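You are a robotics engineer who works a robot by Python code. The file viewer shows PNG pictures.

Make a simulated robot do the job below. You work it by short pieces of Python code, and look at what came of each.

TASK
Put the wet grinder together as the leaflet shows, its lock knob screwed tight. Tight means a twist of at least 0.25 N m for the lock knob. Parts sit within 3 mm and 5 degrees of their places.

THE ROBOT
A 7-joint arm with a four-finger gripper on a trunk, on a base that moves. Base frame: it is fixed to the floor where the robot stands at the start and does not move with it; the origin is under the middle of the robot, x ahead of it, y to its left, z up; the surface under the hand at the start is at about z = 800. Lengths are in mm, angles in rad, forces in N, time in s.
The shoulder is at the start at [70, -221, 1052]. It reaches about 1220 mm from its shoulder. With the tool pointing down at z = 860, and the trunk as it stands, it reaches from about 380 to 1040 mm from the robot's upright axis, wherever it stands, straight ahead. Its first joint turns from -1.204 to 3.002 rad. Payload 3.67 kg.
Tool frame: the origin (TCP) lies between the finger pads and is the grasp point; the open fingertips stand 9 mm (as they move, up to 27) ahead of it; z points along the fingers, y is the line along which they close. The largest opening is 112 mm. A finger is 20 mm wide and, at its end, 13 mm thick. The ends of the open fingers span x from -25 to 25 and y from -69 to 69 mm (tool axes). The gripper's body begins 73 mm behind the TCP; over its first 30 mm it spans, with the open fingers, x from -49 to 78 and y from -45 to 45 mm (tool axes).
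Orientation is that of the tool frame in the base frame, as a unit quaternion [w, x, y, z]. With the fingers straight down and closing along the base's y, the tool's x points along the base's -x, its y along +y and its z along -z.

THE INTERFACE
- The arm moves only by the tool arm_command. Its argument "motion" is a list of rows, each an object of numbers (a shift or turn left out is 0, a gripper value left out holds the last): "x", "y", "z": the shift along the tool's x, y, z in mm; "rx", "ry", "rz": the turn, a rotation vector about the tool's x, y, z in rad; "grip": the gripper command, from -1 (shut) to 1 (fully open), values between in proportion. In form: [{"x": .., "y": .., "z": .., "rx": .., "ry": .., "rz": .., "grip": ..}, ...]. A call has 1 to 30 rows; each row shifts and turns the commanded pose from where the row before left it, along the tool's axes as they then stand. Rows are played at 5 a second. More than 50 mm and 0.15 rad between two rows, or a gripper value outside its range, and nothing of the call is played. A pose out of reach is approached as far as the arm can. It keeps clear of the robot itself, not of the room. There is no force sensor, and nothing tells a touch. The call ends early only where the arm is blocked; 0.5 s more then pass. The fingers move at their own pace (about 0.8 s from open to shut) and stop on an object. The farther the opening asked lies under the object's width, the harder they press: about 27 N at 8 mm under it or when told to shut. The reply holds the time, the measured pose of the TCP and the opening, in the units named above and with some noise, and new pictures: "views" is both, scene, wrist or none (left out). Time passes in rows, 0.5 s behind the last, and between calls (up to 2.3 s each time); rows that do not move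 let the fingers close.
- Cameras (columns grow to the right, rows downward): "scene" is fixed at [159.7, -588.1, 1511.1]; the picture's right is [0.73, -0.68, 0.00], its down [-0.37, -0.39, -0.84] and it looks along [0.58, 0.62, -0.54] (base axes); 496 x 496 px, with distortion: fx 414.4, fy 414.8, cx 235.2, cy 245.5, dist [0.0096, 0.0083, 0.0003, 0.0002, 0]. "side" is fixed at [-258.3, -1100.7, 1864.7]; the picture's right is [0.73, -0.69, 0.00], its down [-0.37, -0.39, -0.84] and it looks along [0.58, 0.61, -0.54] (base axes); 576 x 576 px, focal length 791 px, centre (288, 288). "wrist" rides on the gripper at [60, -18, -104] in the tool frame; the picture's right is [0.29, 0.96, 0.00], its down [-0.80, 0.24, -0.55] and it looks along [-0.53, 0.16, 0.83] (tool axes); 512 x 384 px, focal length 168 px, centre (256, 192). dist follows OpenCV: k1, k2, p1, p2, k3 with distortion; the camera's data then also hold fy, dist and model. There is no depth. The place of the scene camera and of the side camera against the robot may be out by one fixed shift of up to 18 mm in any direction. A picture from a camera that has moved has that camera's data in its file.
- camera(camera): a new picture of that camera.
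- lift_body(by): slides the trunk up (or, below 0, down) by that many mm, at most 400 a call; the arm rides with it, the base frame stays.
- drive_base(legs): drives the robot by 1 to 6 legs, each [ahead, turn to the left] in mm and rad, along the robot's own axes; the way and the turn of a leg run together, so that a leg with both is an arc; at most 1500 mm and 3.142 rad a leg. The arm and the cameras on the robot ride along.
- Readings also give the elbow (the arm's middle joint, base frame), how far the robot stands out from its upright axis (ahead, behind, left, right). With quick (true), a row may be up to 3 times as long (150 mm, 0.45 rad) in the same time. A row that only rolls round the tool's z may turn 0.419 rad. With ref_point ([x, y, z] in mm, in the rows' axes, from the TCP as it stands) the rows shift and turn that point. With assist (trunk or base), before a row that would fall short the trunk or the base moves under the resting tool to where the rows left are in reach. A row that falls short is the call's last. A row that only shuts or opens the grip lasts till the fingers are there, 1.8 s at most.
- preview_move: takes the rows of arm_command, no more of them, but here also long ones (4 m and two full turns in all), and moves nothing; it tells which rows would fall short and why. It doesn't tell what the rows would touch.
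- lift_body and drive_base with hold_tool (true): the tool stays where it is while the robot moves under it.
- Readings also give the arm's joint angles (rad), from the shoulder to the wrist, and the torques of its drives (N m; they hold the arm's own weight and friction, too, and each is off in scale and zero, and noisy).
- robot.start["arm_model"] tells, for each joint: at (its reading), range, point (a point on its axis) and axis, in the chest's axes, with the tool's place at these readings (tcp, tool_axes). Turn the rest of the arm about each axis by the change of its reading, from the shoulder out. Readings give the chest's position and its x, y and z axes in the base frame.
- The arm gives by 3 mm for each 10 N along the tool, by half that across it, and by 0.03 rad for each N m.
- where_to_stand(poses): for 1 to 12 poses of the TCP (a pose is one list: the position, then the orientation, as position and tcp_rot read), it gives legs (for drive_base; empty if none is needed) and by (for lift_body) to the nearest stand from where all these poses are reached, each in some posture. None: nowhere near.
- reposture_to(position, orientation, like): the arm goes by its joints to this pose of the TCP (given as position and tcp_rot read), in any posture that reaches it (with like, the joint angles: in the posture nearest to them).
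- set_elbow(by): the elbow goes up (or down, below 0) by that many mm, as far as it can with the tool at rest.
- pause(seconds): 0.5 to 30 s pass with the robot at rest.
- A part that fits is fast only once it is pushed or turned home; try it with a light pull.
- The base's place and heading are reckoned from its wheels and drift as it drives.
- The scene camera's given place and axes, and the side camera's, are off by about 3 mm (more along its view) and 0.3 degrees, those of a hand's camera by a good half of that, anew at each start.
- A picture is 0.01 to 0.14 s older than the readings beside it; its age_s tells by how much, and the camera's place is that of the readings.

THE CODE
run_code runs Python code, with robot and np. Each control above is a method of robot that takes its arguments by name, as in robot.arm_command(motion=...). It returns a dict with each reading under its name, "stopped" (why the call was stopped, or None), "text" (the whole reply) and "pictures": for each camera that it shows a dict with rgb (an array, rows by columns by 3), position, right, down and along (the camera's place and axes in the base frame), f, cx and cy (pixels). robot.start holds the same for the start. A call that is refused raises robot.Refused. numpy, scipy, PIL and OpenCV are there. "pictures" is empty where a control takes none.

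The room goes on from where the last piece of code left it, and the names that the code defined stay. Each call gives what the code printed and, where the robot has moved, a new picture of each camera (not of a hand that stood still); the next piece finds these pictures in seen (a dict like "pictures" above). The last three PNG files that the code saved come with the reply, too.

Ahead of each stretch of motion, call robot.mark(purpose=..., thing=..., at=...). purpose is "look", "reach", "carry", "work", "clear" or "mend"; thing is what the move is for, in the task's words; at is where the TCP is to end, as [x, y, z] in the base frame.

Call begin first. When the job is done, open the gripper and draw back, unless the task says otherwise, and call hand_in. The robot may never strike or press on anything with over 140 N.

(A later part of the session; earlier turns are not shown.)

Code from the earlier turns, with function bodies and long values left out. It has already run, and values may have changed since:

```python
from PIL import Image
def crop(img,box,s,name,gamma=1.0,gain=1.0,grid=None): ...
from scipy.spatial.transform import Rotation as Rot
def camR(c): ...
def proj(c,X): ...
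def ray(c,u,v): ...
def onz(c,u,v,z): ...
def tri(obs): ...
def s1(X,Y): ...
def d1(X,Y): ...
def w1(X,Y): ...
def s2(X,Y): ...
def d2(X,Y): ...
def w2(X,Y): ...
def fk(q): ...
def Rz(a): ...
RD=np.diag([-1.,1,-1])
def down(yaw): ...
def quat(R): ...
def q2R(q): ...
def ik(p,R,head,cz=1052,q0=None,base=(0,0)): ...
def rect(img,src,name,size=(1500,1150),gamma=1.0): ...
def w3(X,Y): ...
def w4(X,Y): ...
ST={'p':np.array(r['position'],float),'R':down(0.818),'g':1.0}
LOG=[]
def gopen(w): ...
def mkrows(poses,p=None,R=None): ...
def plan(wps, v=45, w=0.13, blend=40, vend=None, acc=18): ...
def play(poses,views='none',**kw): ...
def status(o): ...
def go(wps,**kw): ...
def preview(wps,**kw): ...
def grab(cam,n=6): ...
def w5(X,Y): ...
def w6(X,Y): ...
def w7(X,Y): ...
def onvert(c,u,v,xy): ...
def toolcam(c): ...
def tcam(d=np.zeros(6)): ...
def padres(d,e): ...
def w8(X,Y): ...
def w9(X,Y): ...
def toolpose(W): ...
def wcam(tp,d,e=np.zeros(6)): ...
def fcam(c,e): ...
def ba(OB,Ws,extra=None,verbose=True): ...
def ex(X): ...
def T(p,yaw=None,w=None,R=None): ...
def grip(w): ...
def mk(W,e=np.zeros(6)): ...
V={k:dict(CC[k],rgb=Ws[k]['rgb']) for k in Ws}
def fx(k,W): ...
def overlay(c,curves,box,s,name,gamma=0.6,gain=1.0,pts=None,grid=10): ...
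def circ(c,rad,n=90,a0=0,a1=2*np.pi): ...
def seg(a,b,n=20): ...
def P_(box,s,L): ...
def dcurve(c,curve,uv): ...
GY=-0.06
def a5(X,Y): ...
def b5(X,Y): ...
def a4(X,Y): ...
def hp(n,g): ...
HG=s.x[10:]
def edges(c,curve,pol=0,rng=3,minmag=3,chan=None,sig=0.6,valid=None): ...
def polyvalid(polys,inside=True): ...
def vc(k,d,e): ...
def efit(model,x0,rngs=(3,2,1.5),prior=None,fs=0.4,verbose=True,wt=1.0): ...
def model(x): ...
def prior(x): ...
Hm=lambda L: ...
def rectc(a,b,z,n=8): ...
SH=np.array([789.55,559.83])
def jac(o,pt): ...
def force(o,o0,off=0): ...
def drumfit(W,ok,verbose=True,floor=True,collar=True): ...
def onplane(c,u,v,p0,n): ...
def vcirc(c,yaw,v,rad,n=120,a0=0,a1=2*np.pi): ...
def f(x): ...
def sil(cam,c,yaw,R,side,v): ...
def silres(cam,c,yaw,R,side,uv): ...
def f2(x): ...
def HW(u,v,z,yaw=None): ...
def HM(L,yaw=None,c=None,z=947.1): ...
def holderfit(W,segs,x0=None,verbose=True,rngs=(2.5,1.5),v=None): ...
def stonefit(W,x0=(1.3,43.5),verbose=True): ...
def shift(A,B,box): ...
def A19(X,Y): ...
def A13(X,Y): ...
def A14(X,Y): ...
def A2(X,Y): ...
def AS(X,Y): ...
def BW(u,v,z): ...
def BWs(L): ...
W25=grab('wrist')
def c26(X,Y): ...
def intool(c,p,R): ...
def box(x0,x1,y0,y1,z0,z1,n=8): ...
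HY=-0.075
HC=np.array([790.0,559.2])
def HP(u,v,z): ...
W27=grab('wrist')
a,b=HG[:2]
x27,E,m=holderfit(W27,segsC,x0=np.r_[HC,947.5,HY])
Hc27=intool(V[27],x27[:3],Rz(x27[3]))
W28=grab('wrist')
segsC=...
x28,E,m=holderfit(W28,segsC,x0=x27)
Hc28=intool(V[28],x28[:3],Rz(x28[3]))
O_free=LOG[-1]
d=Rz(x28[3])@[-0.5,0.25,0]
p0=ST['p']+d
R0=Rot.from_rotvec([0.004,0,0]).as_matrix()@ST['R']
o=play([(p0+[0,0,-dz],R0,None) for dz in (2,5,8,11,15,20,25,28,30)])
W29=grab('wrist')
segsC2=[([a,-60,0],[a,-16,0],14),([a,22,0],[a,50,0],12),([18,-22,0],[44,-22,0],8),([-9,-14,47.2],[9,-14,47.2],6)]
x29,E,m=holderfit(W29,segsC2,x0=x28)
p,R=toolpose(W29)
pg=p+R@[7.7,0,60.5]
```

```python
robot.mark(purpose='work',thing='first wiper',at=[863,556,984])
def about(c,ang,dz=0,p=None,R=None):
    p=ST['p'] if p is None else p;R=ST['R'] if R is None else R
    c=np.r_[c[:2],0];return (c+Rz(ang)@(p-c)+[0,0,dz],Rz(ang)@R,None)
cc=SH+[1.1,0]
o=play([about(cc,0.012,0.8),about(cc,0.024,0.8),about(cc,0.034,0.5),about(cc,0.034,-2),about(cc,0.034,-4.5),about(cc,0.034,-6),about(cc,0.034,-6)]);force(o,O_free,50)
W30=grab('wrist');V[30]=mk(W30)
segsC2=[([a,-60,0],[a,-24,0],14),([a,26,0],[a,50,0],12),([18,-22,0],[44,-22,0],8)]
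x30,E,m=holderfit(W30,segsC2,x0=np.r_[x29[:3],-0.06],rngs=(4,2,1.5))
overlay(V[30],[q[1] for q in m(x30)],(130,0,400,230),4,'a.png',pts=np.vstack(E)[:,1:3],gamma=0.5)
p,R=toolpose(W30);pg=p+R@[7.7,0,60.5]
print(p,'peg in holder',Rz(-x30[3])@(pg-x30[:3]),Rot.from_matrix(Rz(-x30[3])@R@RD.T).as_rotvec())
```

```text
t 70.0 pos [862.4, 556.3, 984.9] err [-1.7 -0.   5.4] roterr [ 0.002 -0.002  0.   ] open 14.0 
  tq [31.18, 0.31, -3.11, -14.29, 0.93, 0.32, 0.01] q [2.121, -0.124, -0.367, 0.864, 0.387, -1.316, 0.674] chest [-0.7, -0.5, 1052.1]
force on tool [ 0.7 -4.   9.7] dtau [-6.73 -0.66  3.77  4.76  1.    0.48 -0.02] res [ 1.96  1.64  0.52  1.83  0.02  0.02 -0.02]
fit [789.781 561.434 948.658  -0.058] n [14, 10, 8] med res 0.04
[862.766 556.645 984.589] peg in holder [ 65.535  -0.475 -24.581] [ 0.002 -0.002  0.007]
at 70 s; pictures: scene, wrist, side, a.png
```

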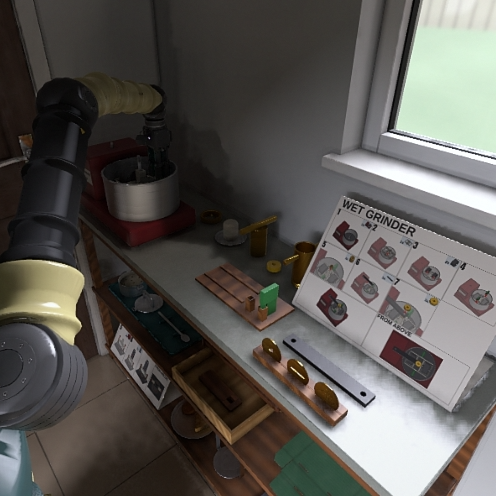

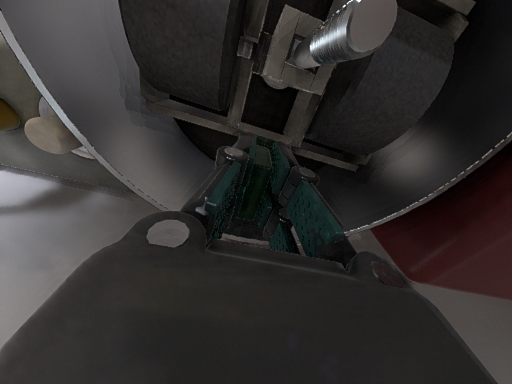

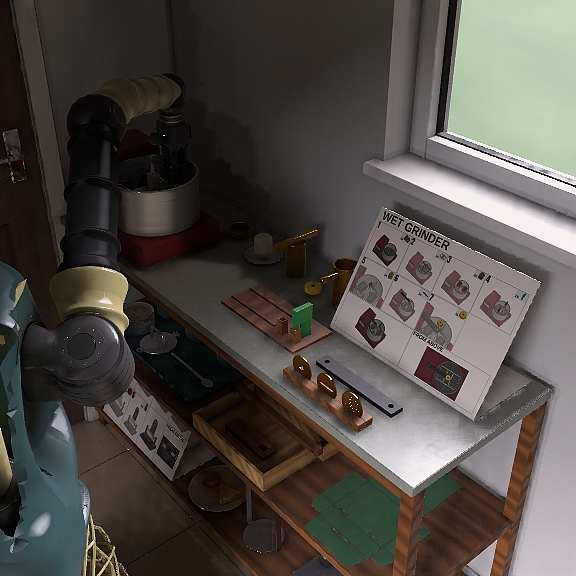

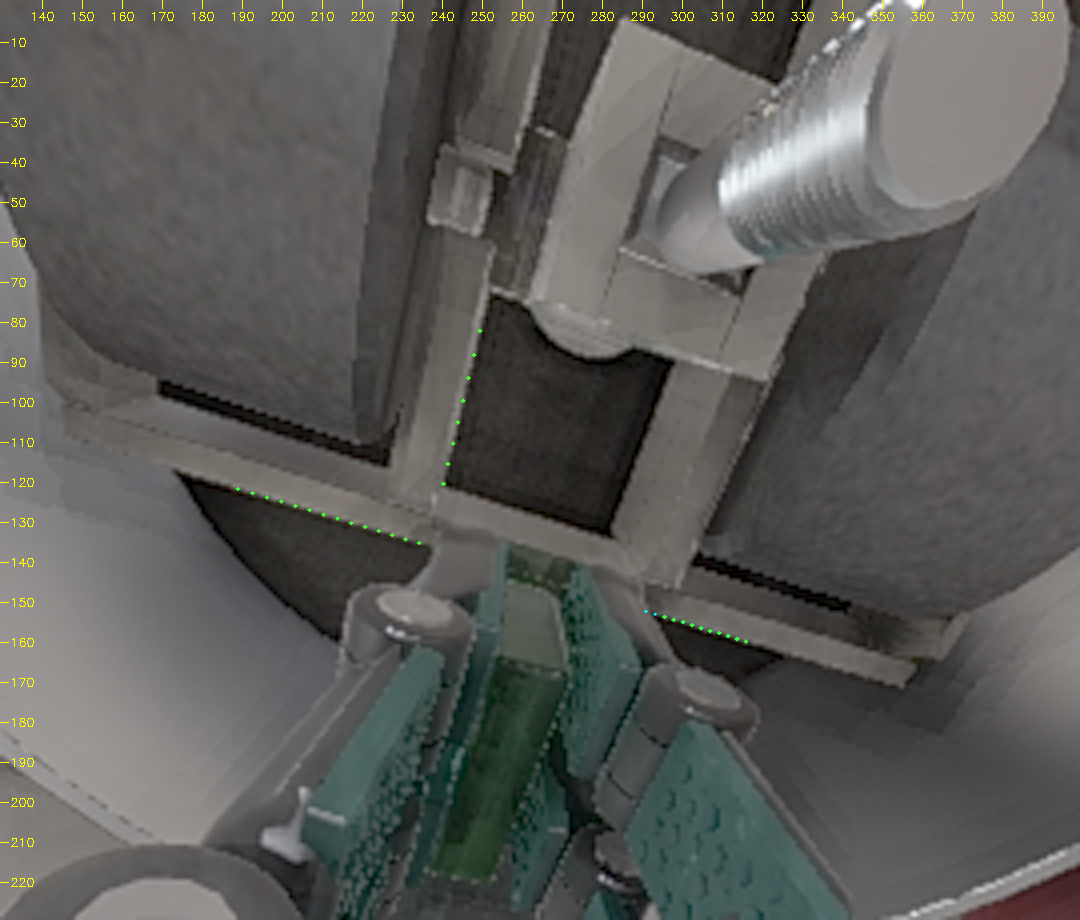

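```python
p0=ST['p']+[0,-0.3,0];R0=ST['R'];print(p0)
o=play([(p0+[0,0,dz],R0,None) for dz in (4,8,10,10)]);force(o,O_free,50)
W31=grab('wrist');V[31]=mk(W31)
x31,E,m=holderfit(W31,segsC2,x0=x30,rngs=(4,2,1.5))
print(toolpose(W31)[0])
a_=np.hstack([crop(W['rgb'],(215,60,345,190),5,None,0.5) for W in (W30,W31)]);Image.fromarray(a_).save('a.png')
```

```text
[864.124 556.022 979.5  ]
t 71.0 pos [862.8, 557.4, 988.0] err [-1.3  1.4 -1.5] roterr [ 0.002 -0.    -0.002] open 14.0 
  tq [38.44, -0.26, -5.93, -19.8, 0.46, 0.0, 0.02] q [2.126, -0.122, -0.365, 0.862, 0.386, -1.321, 0.675] chest [0.7, 0.2, 1051.4]
force on tool [ 0.7 -2.  -0.4] dtau [ 0.53 -1.23  0.95 -0.75  0.53  0.16 -0.01] res [ 0.02  0.13 -0.06  0.04  0.   -0.   -0.01]
fit [790.454 561.83  948.703  -0.051] n [14, 11, 8] med res 0.05
[863.424 557.385 988.22 ]
at 71 s; pictures: scene, wrist, side, a.png
```

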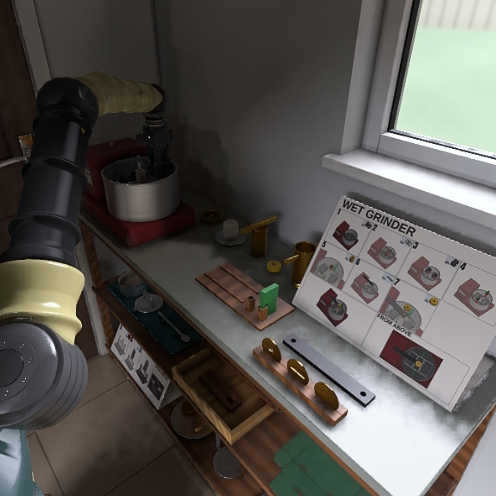

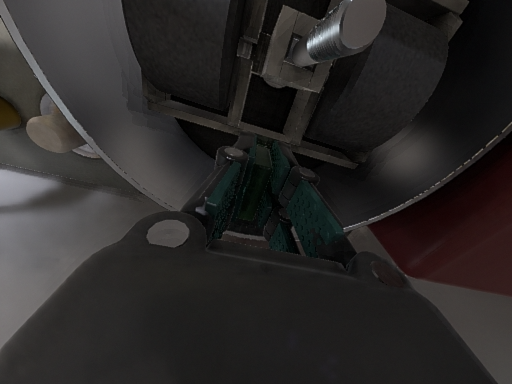

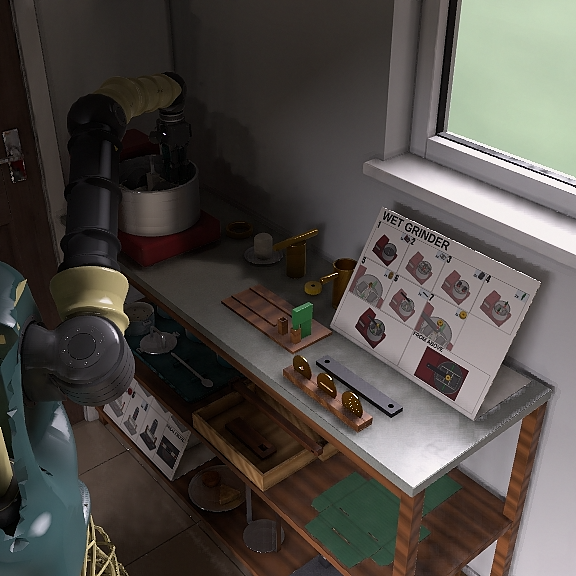

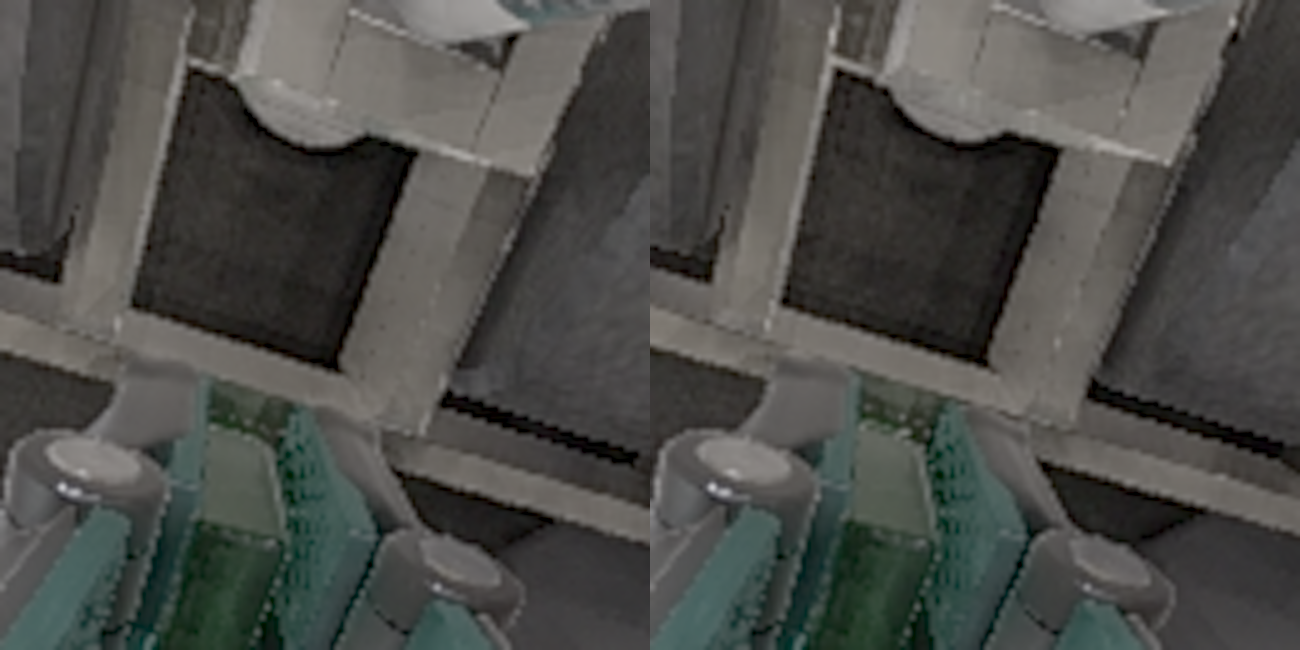

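```python
p0=ST['p']+[-0.3,-0.5,0];R0=ST['R']
o=play([(p0+[0,0,dz],R0,None) for dz in (-4,-9,-12,-12)]);force(o,O_free,50);print(toolpose(grab('wrist',1))[0])
robot.mark(purpose='clear',thing='first wiper',at=[863,556,1070])
p0=ST['p']+[0,0,7.5]
o=play([(p0,R0,None),(p0,R0,gopen(24))])
W32=grab('wrist',4)
robot.mark(purpose='reach',thing='second wiper',at=list(BW(-22,-60,890)))
wp=[T((863,556,1085),GY,26),T((835,380,1080),GY,30),T(BW(-21.5,-60,1000),-0.054,30),T(BW(-21.5,-60,945),-0.054,30)]
ps=[(p0+[0,0,dz],R0,None) for dz in(6,20)]
sv=dict(ST);ST['p']=ps[-1][0];ps+=plan(wp,blend=30,acc=22,vend=12);ST.update(sv)
print(len(ps),robot.preview_move(motion=mkrows(ps))['text'])
o=play(ps)
W33=grab('wrist');V[33]=mk(W33)
overlay(V[33],[BWs(rectc(24.5,7,892.5)+[-12,-60,0])],(200,80,320,200),8,'a.png',gamma=0.7)
crop(W33['rgb'],(0,0,260,330),4,'b.png',0.9,1.1,grid=20)
```

```text
t 71.9 pos [862.8, 555.3, 984.8] err [-1.  -0.2  7.3] roterr [ 0.006 -0.002 -0.002] open 14.0 
  tq [28.49, 1.68, -3.77, -11.56, 0.02, 0.1, -0.03] q [2.122, -0.122, -0.363, 0.867, 0.387, -1.311, 0.674] chest [0.1, 0.1, 1051.5]
force on tool [-0.5 -0.8 13. ] dtau [-9.42  0.71  3.11  7.49  0.09  0.26 -0.06] res [ 2.46  0.65  1.23  2.14 -0.    0.02 -0.06]
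[862.591 555.473 984.532]
t 72.7 pos [863.0, 555.4, 985.0] err [-0.8 -0.1 -0. ] roterr [ 0.002  0.006 -0.002] open 24.5 
  tq [37.8, 0.92, -6.47, -18.26, 0.13, -0.05, 0.01] q [2.121, -0.12, -0.363, 0.859, 0.384, -1.325, 0.675] chest [0.0, 0.1, 1051.3]
21 every row is in reach
t 77.1 pos [733.5, -57.1, 943.6] err [-2.   1.2 -1.9] roterr [0.002 0.004 0.002] open 29.4 
  tq [15.27, -16.06, -2.66, -14.16, 0.15, -0.16, 0.05] q [2.805, 0.147, -0.763, 2.155, 0.218, -0.658, -0.068] chest [0.2, -0.0, 1051.5]
at 77 s; pictures: scene, wrist, side, a.png, b.png
```

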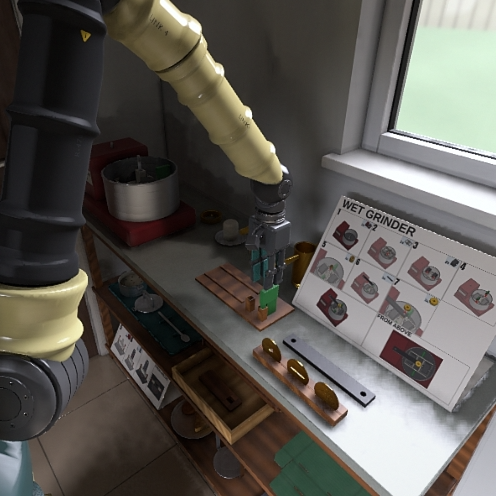

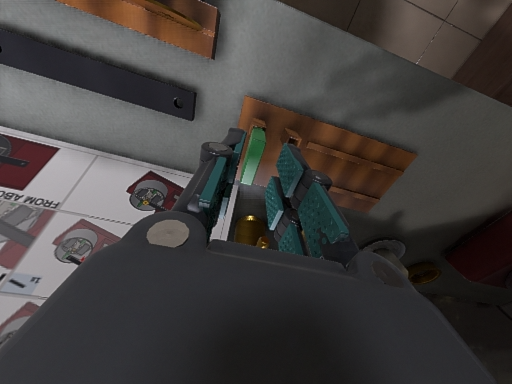

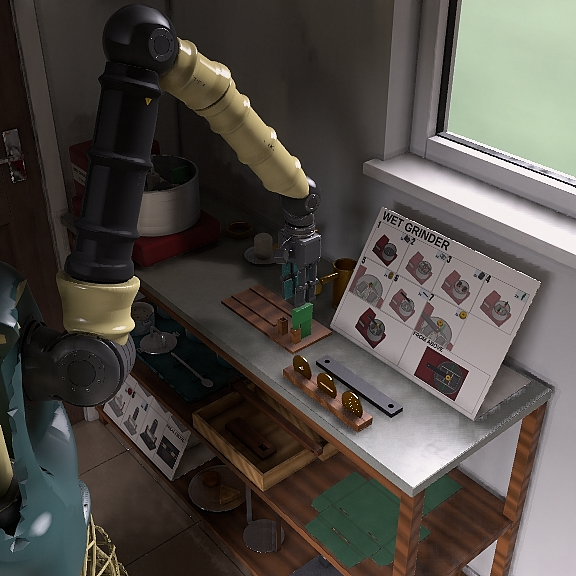

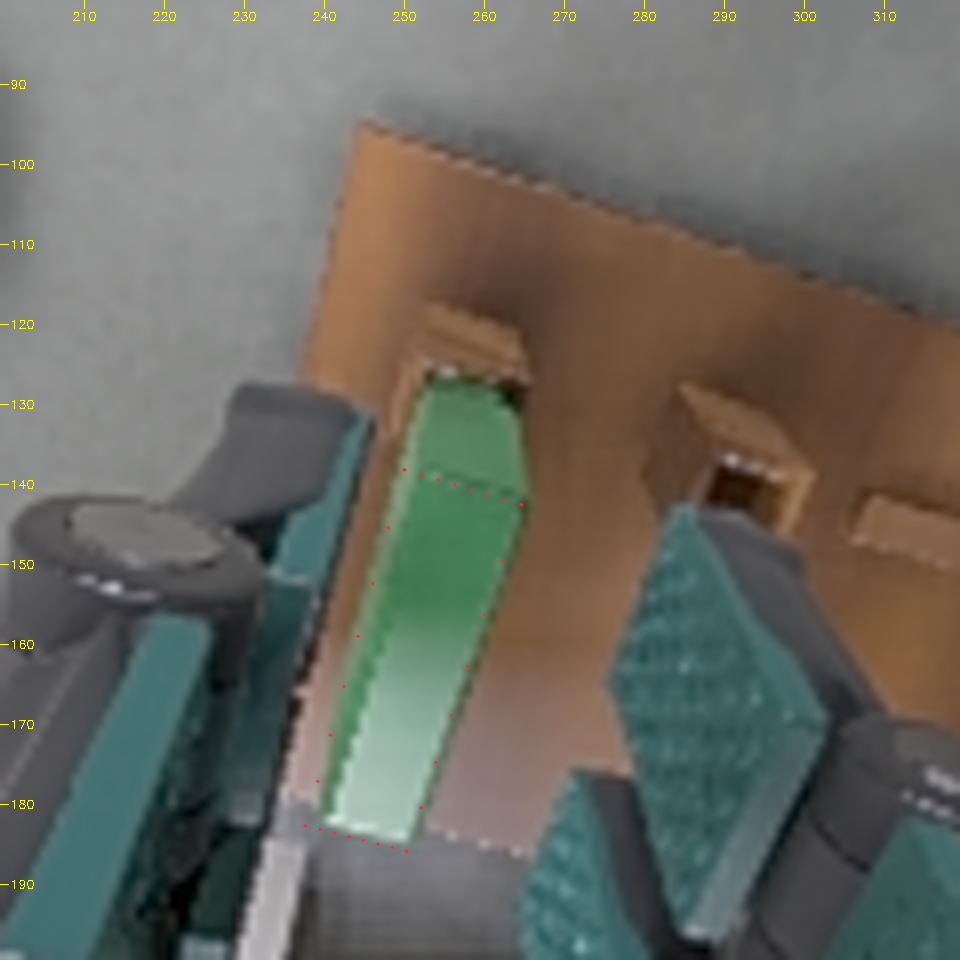

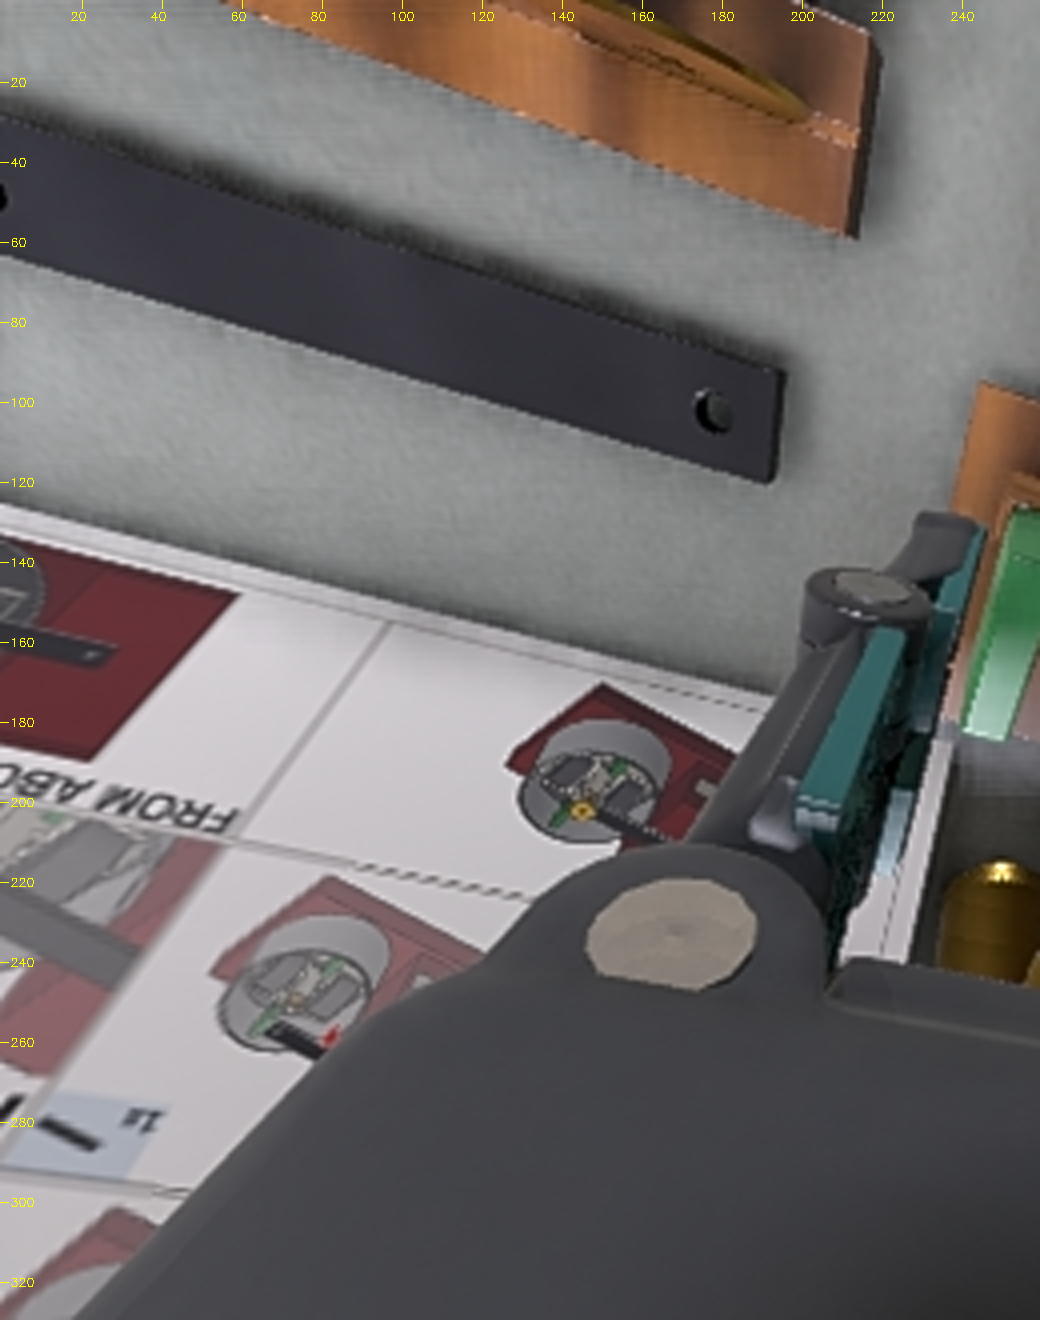

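```python
tp_=T(BW(-22,-59.7,890)+[0.9,-0.7,1.2],-0.056,26)
ps=plan([tp_],v=30,vend=6,acc=14)
ps+=[(ps[-1][0],ps[-1][1],None),(ps[-1][0],ps[-1][1],-1.0)]
o=play(ps)
W34=grab('wrist');V[34]=mk(W34)
a_=np.hstack([crop(W['rgb'],(225,115,300,230),8,None,0.7) for W in (W25,W34)]);Image.fromarray(a_).save('a.png')
HY=-0.055;HC=np.array([790.0,560.0])
p0=ST['p'].copy();R0=ST['R']
ps=[(p0+[0,0,dz],R0,None) for dz in(5,14,28,48)]
wp=[(p0+[0,0,110],R0,None),T((728,230,1090),HY+1.5),T((722,430,1130),HY+2.8),T(HP(-72,0,1130),HY+np.pi),T(HP(-72,0,1040),HY+np.pi)]
sv=dict(ST);ST['p']=ps[-1][0];ps+=plan(wp,blend=40,acc=25,vend=8,w=0.145);ST.update(sv)
print(len(ps),robot.preview_move(motion=mkrows(ps[::2]))['text'])
```

```text
t 78.7 pos [735.1, -57.6, 890.6] err [-0.8  1.  -1.1] roterr [-0.004 -0.002  0.004] open 14.2 
  tq [16.46, -17.45, -2.62, -11.92, 0.03, -0.05, 0.05] q [2.74, 0.208, -0.735, 2.175, 0.227, -0.543, -0.075] chest [0.4, -0.2, 1051.5]
32 every row is in reach
at 79 s; pictures: scene, wrist, side, a.png
```

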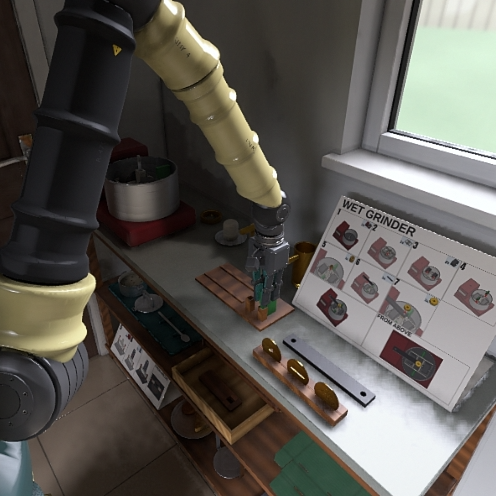

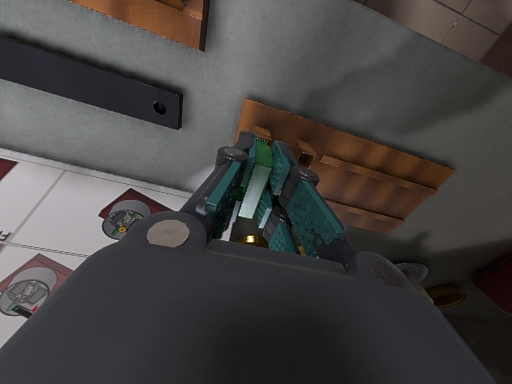

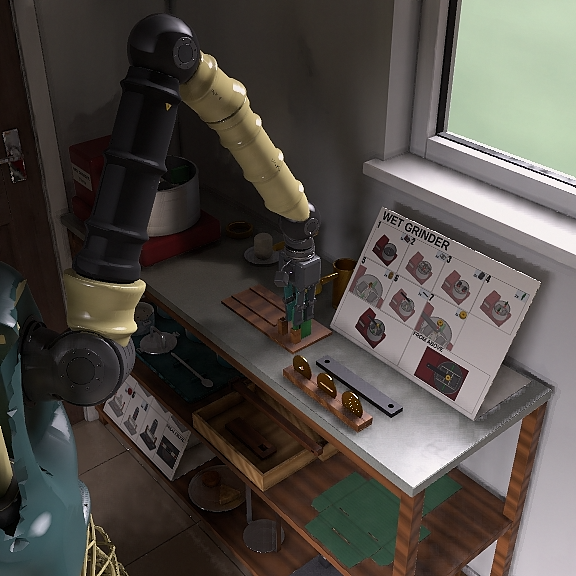

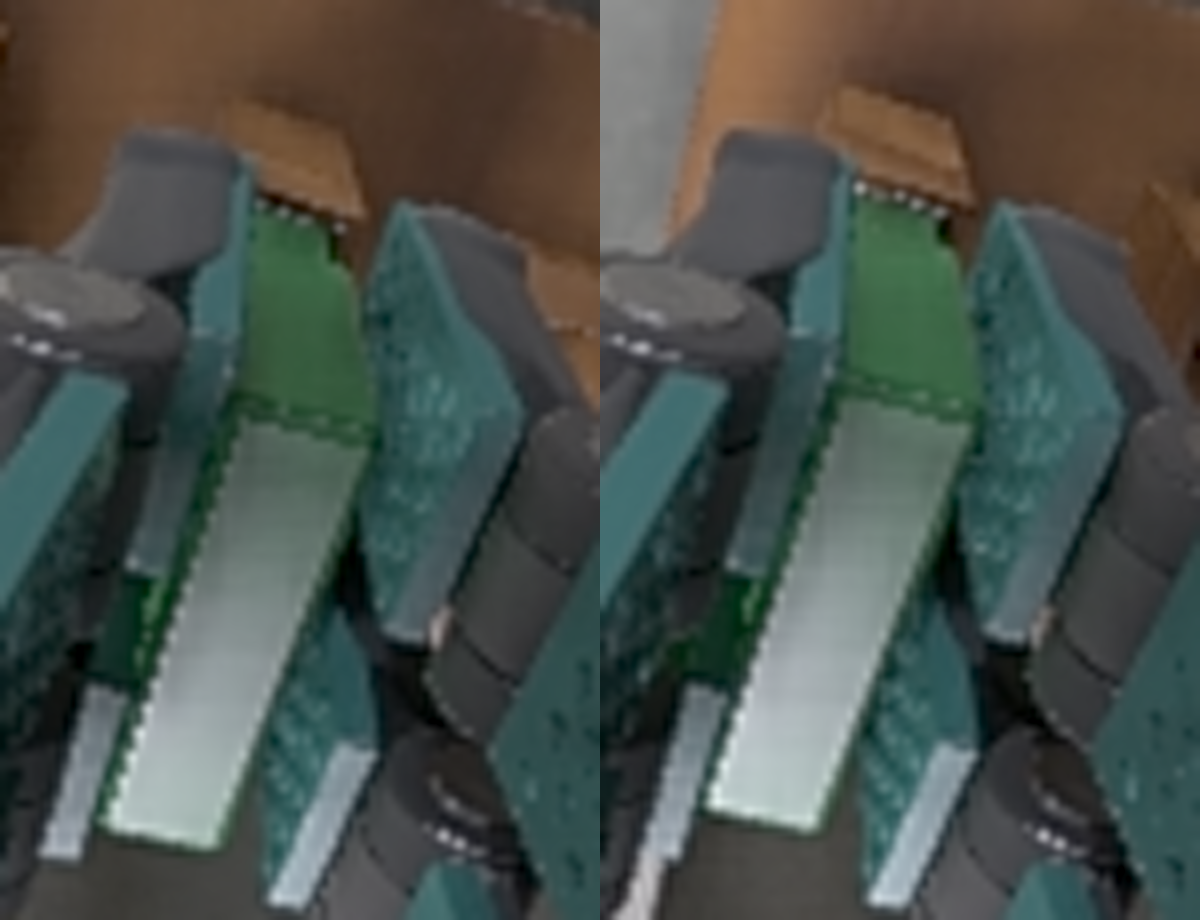

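```python
ps=[(p0+[0,0,dz],R0,None) for dz in(5,15,32,55)]
wp=[(p0+[0,0,100],down(0.1),None),T((728,230,1090),HY+1.6),T((722,430,1125),HY+2.7),T(HP(-74,0,1125),HY+np.pi-0.1),T(HP(-74,0,1040),HY+np.pi)]
sv=dict(ST);ST['p']=ps[-1][0];ps+=plan(wp,blend=40,acc=28,vend=10,w=0.147);ST.update(sv)
print(len(ps),max(np.linalg.norm([r_['rx'],r_['ry'],r_['rz']]) for r_ in mkrows(ps)))
for q in ps[-10:]: print(q[0].round(0),end=' ')
robot.mark(purpose='carry',thing='second wiper',at=list(HP(-74,0,985)))
o=play(ps)
W35=grab('wrist');V[35]=mk(W35)
cv=[HM(rectc(HG[0],HG[1],0,40),HY,HC),HM(rectc(HG[4],HG[5],HG[6]),HY,HC),HM(rectc(8.5,8.4,0)+[-65,0,0],HY,HC)]
overlay(V[35],cv,(140,0,400,240),5,'a.png',gamma=0.5)
```

```text
29 0.14424670378507026
[ 725.  349. 1111.] [ 724.  375. 1116.] [ 723.  402. 1120.] [ 722.  431. 1124.] [ 720.  470. 1125.] [ 719.  514. 1126.] [ 717.  551. 1118.] [ 716.  565. 1088.] [ 716.  565. 1050.] [ 716.  565. 1040.] t 85.0 pos [714.3, 563.2, 1039.0] err [-2.  -1.4 -1.5] roterr [-0.    -0.002 -0.007] open 13.9 
  tq [33.45, 0.53, 7.47, -18.41, 0.11, -0.14, 0.01] q [2.36, 0.133, 0.387, 1.227, -0.387, -1.222, -1.927] chest [0.0, 0.3, 1051.9]
at 85 s; pictures: scene, wrist, side, a.png
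```

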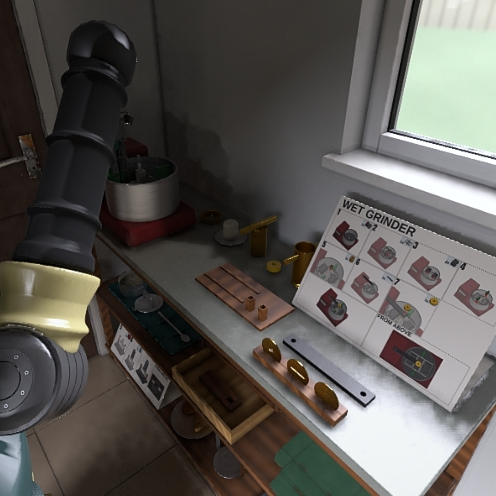

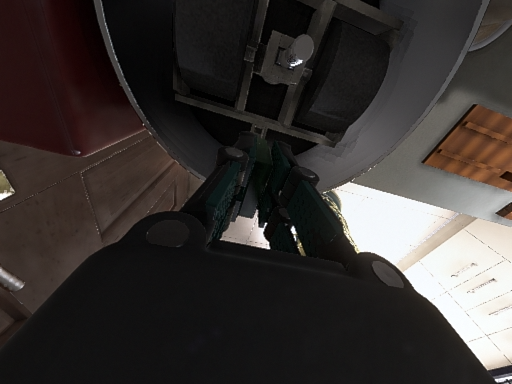

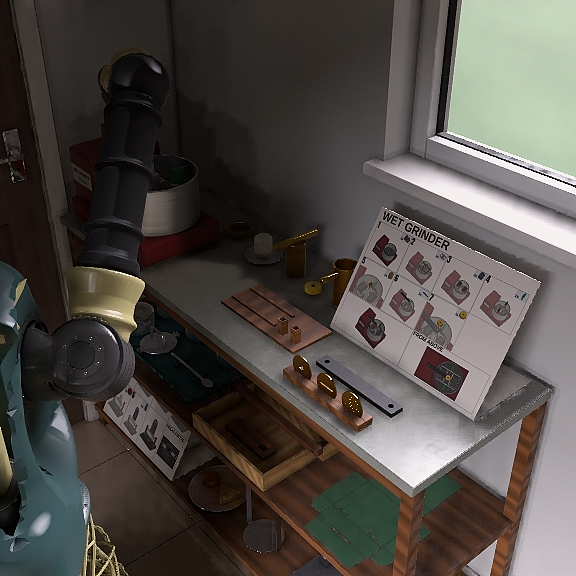

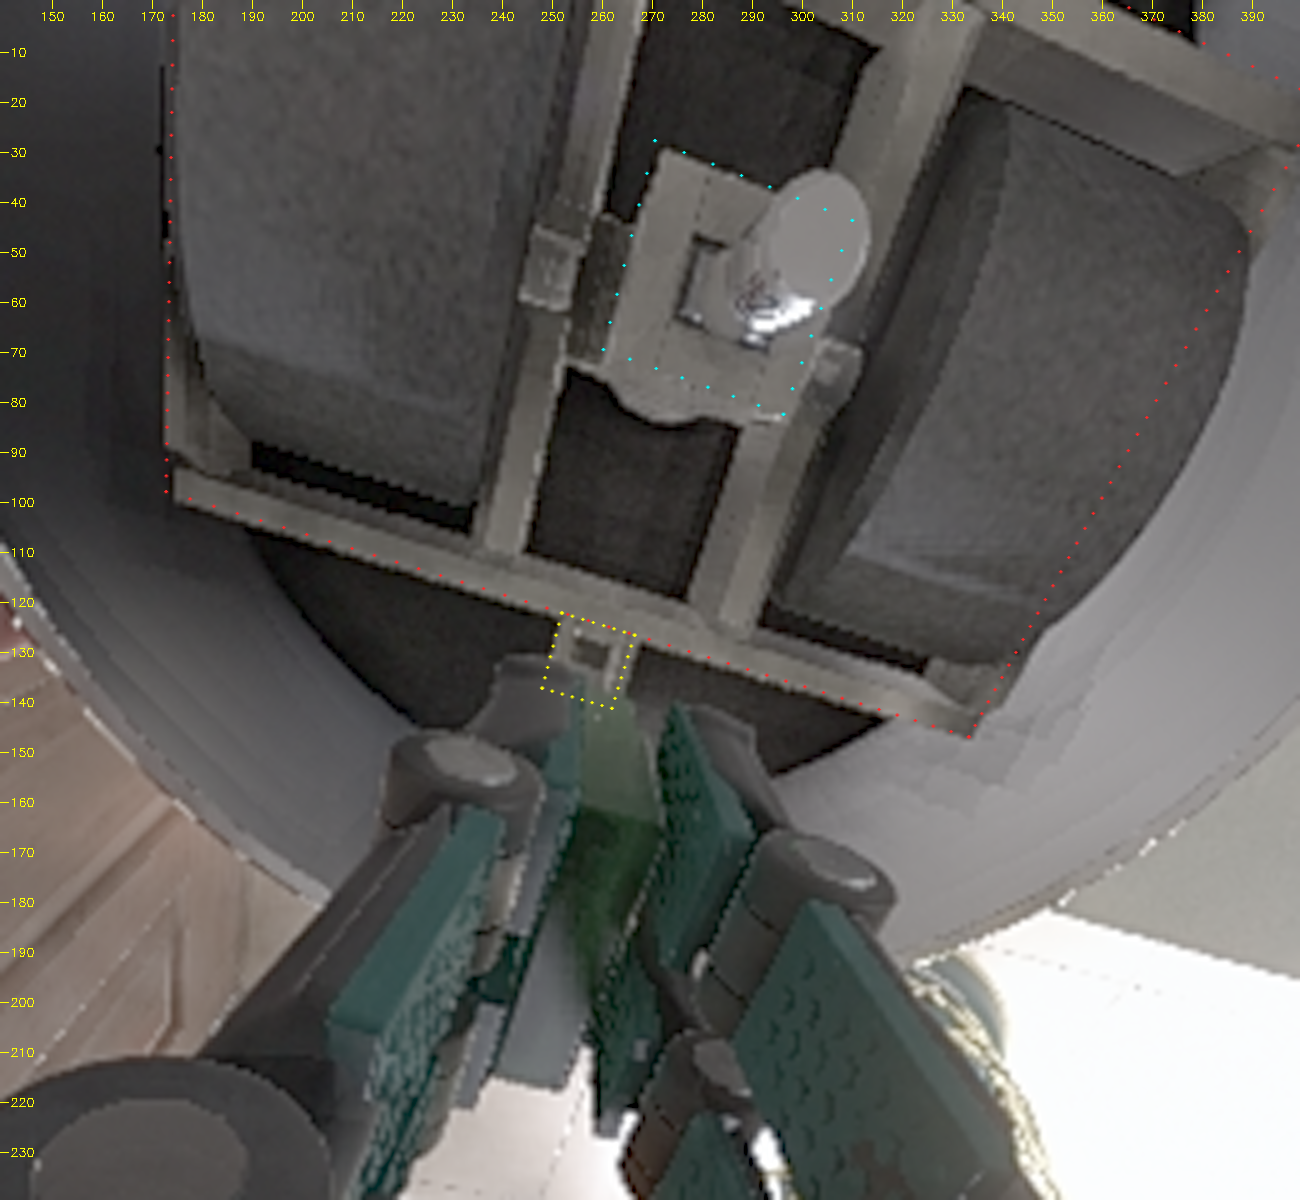

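```python
segsC=[([a,-72,0],[a,-14,0],14),([a,14,0],[a,60,0],12),([-HG[4],-12,47.2],[-HG[4],2,47.2],6),([18,-22,0],[44,-22,0],8),([58,8.4,0],[63,8.4,0],3),([-9,-14,47.2],[-3,-14,47.2],3)]
x35,E,m=holderfit(W35,segsC,x0=np.r_[HC,948.3,HY+np.pi])
def pegrep(W,x,px):
    p,R=toolpose(W);pg=p+R@[px,0,60.5];q=Rz(-x[3])@(pg-x[:3]);rv=Rot.from_matrix(Rz(-x[3])@R@RD.T).as_rotvec()
    print(p,'peg in holder',q,rv);return q,rv
q,rv=pegrep(W35,x35,9.4)
O_free=LOG[-1]
d=Rz(x35[3])@[64.9-q[0],-0.4-q[1],0];p0=ST['p']+d;R0=Rot.from_rotvec([0,0,-rv[2]]).as_matrix()@ST['R'];print(d)
assert np.linalg.norm(d)<5
o=play([(p0+[0,0,-dz],R0,None) for dz in (2,8,15,21,25)]);force(o,O_free,70)
W36=grab('wrist');V[36]=mk(W36)
segsC=[([a,-66,0],[a,-14,0],14),([a,14,0],[a,56,0],12),([-HG[4],-12,47.2],[-HG[4],2,47.2],6),([18,-22,0],[44,-22,0],8),([58,8.4,0],[61,8.4,0],3),([-9,-14,47.2],[9,-14,47.2],6)]
x36,E,m=holderfit(W36,segsC,x0=x35)
overlay(V[36],[q[1] for q in m(x36)],(150,0,400,170),5,'a.png',pts=np.vstack(E)[:,1:3],gamma=0.5)
q,rv=pegrep(W36,x36,9.4)
Hc36=intool(V[36],x36[:3],Rz(x36[3]))
overlay(Hc36,[rectc(8.5,8.4,0)+[65,0,0],rectc(6,5.3,-2)+[64.3,0,0]],(240,118,280,158),22,'b.png',gamma=0.5,gain=1.5)
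```

```text
fit [789.163 557.941 948.943   3.088] n [14, 12, 6, 8, 3, 1] med res 0.07
[ 713.766  562.525 1039.612] peg in holder [65.998 -0.438 30.189] [ 0.001  0.002 -0.007]
[ 1.094 -0.097  0.   ]
t 86.3 pos [716.3, 565.0, 1014.5] err [-1.1  0.5 -1. ] roterr [ 0.     0.    -0.004] open 13.9 
  tq [34.06, 0.56, 7.54, -18.21, -0.03, -0.02, 0.05] q [2.337, 0.133, 0.386, 1.241, -0.396, -1.187, -1.929] chest [-0.1, 0.3, 1051.9]
force on tool [-0.6 -0.2 -0.1] dtau [ 0.61  0.03  0.07  0.2  -0.14  0.12  0.04] res [ 0.44 -0.17  0.27  0.52 -0.01  0.    0.04]
fit [788.792 558.689 948.665   3.089] n [14, 12, 6, 8, 3, 0] med res 0.08
[ 714.618  564.5   1014.56 ] peg in holder [64.925 -1.84   5.403] [0.001 0.001 0.001]
at 86 s; pictures: scene, wrist, side, a.png, b.png
```

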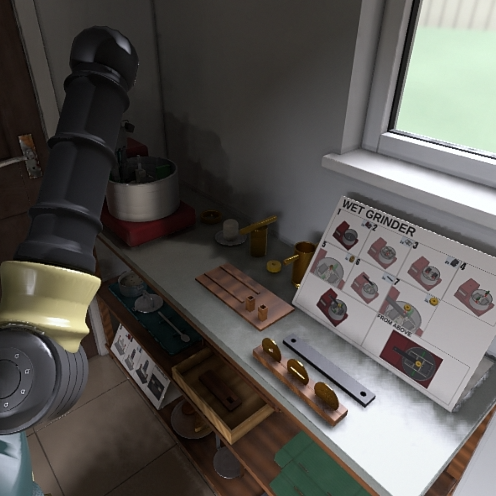

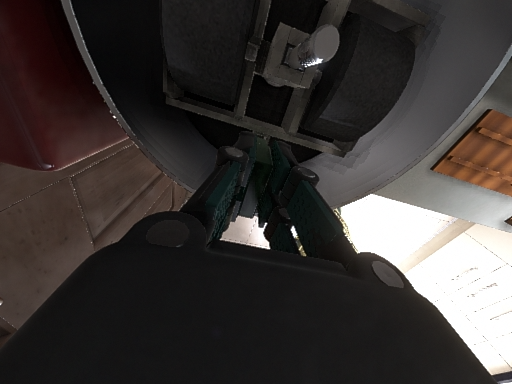

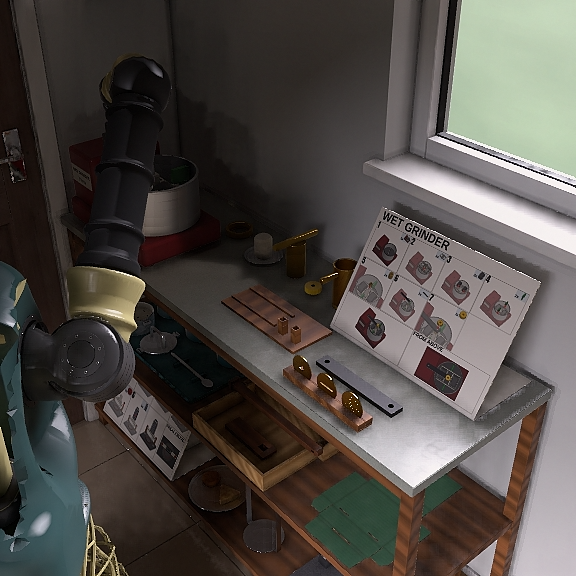

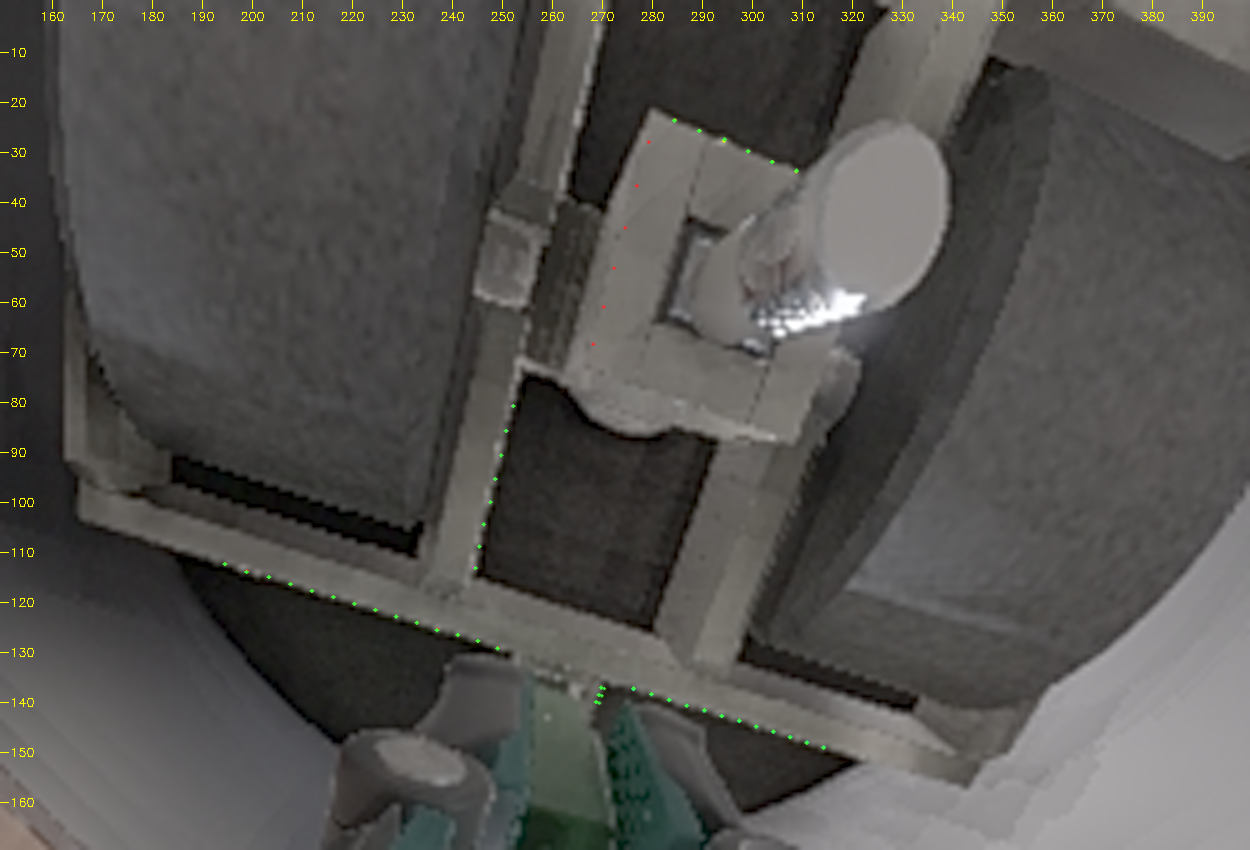

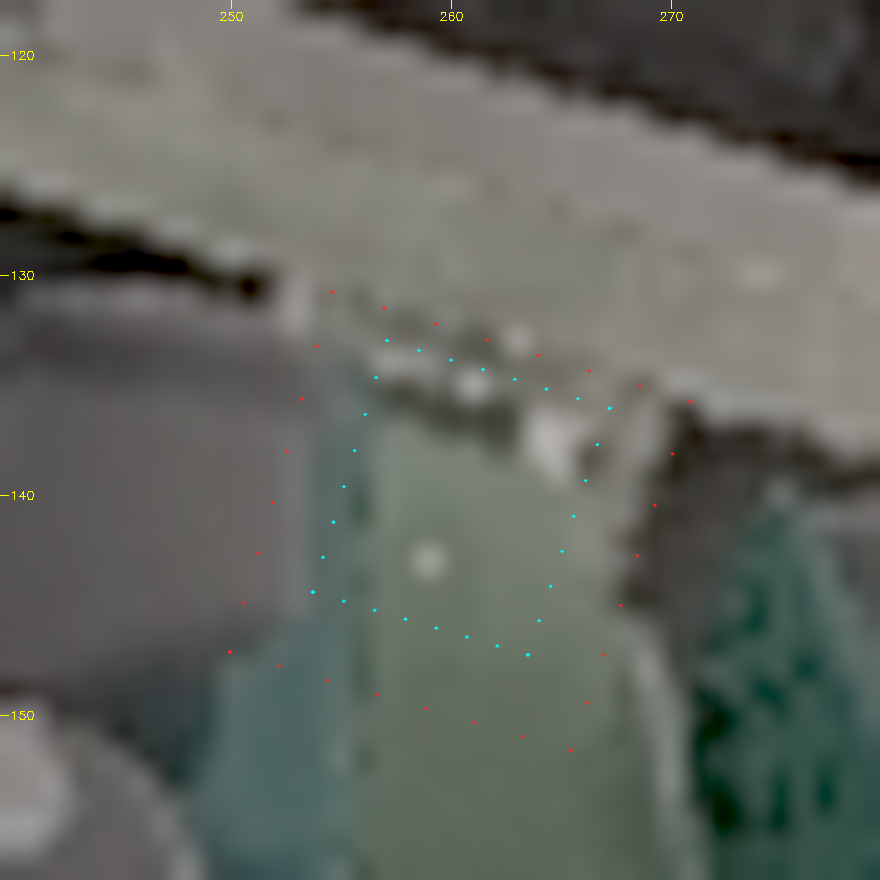

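```python
O_free=LOG[-1]
d=Rz(x36[3])@[0.1,1.15,0];p0=ST['p']+d;R0=ST['R']
o=play([(p0+[0,0,-dz],R0,None) for dz in (2,5,8,11,15,20,25,28,30)]);force(o,O_free,50)
W37=grab('wrist');V[37]=mk(W37)
x37,E,m=holderfit(W37,segsC2,x0=x36);q,rv=pegrep(W37,x37,9.4)
if q[2]<-21:
    robot.mark(purpose='work',thing='second wiper',at=list(HP(-74,0,984)))
    p0=ST['p'].copy()
    o=play([(p0+[0,0,-dz],R0,None) for dz in (3,6,6.5)]);force(o,O_free,50)
    W38=grab('wrist');V[38]=mk(W38)
    x38,E,m=holderfit(W38,segsC2,x0=x37);q,rv=pegrep(W38,x38,9.4)
    overlay(V[38],[q[1] for q in m(x38)],(130,0,400,230),4.5,'a.png',pts=np.vstack(E)[:,1:3],gamma=0.5)
```

```text
t 88.4 pos [716.1, 563.2, 986.0] err [-1.1 -0.1  0.5] roterr [ 0.     0.002 -0.004] open 13.9 
  tq [32.64, 0.59, 6.53, -17.3, -0.51, 0.04, 0.06] q [2.316, 0.134, 0.379, 1.267, -0.403, -1.141, -1.923] chest [-0.2, 0.3, 1051.9]
force on tool [-1.8  0.5  2.2] dtau [-1.42  0.03 -1.01  0.91 -0.48  0.06  0.01] res [ 0.35 -0.78  0.48  0.49 -0.02  0.    0.01]
fit [789.078 557.203 948.631   3.087] n [14, 12, 8] med res 0.08
[714.74  562.054 985.885] peg in holder [ 65.188  -0.768 -23.26 ] [ 0.001 -0.002  0.003]
t 89.1 pos [715.6, 563.2, 985.6] err [-1.6 -0.1  6.6] roterr [-0.    -0.008 -0.004] open 13.9 
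  tq [25.73, 0.87, 4.26, -10.66, -0.16, -0.11, -0.01] q [2.316, 0.133, 0.377, 1.271, -0.407, -1.134, -1.92] chest [-0.5, -0.3, 1050.7]
force on tool [-0.4  0.6 12.9] dtau [-8.33  0.31 -3.28  7.55 -0.13 -0.09 -0.06] res [ 2.41  0.66 -0.62  2.15  0.    0.03 -0.06]
fit [789.081 557.486 948.633   3.087] n [14, 12, 8] med res 0.06
[714.341 562.38  985.949] peg in holder [ 65.066  -0.85  -23.116] [-0.001  0.007  0.003]
at 89 s; pictures: scene, wrist, side, a.png
```

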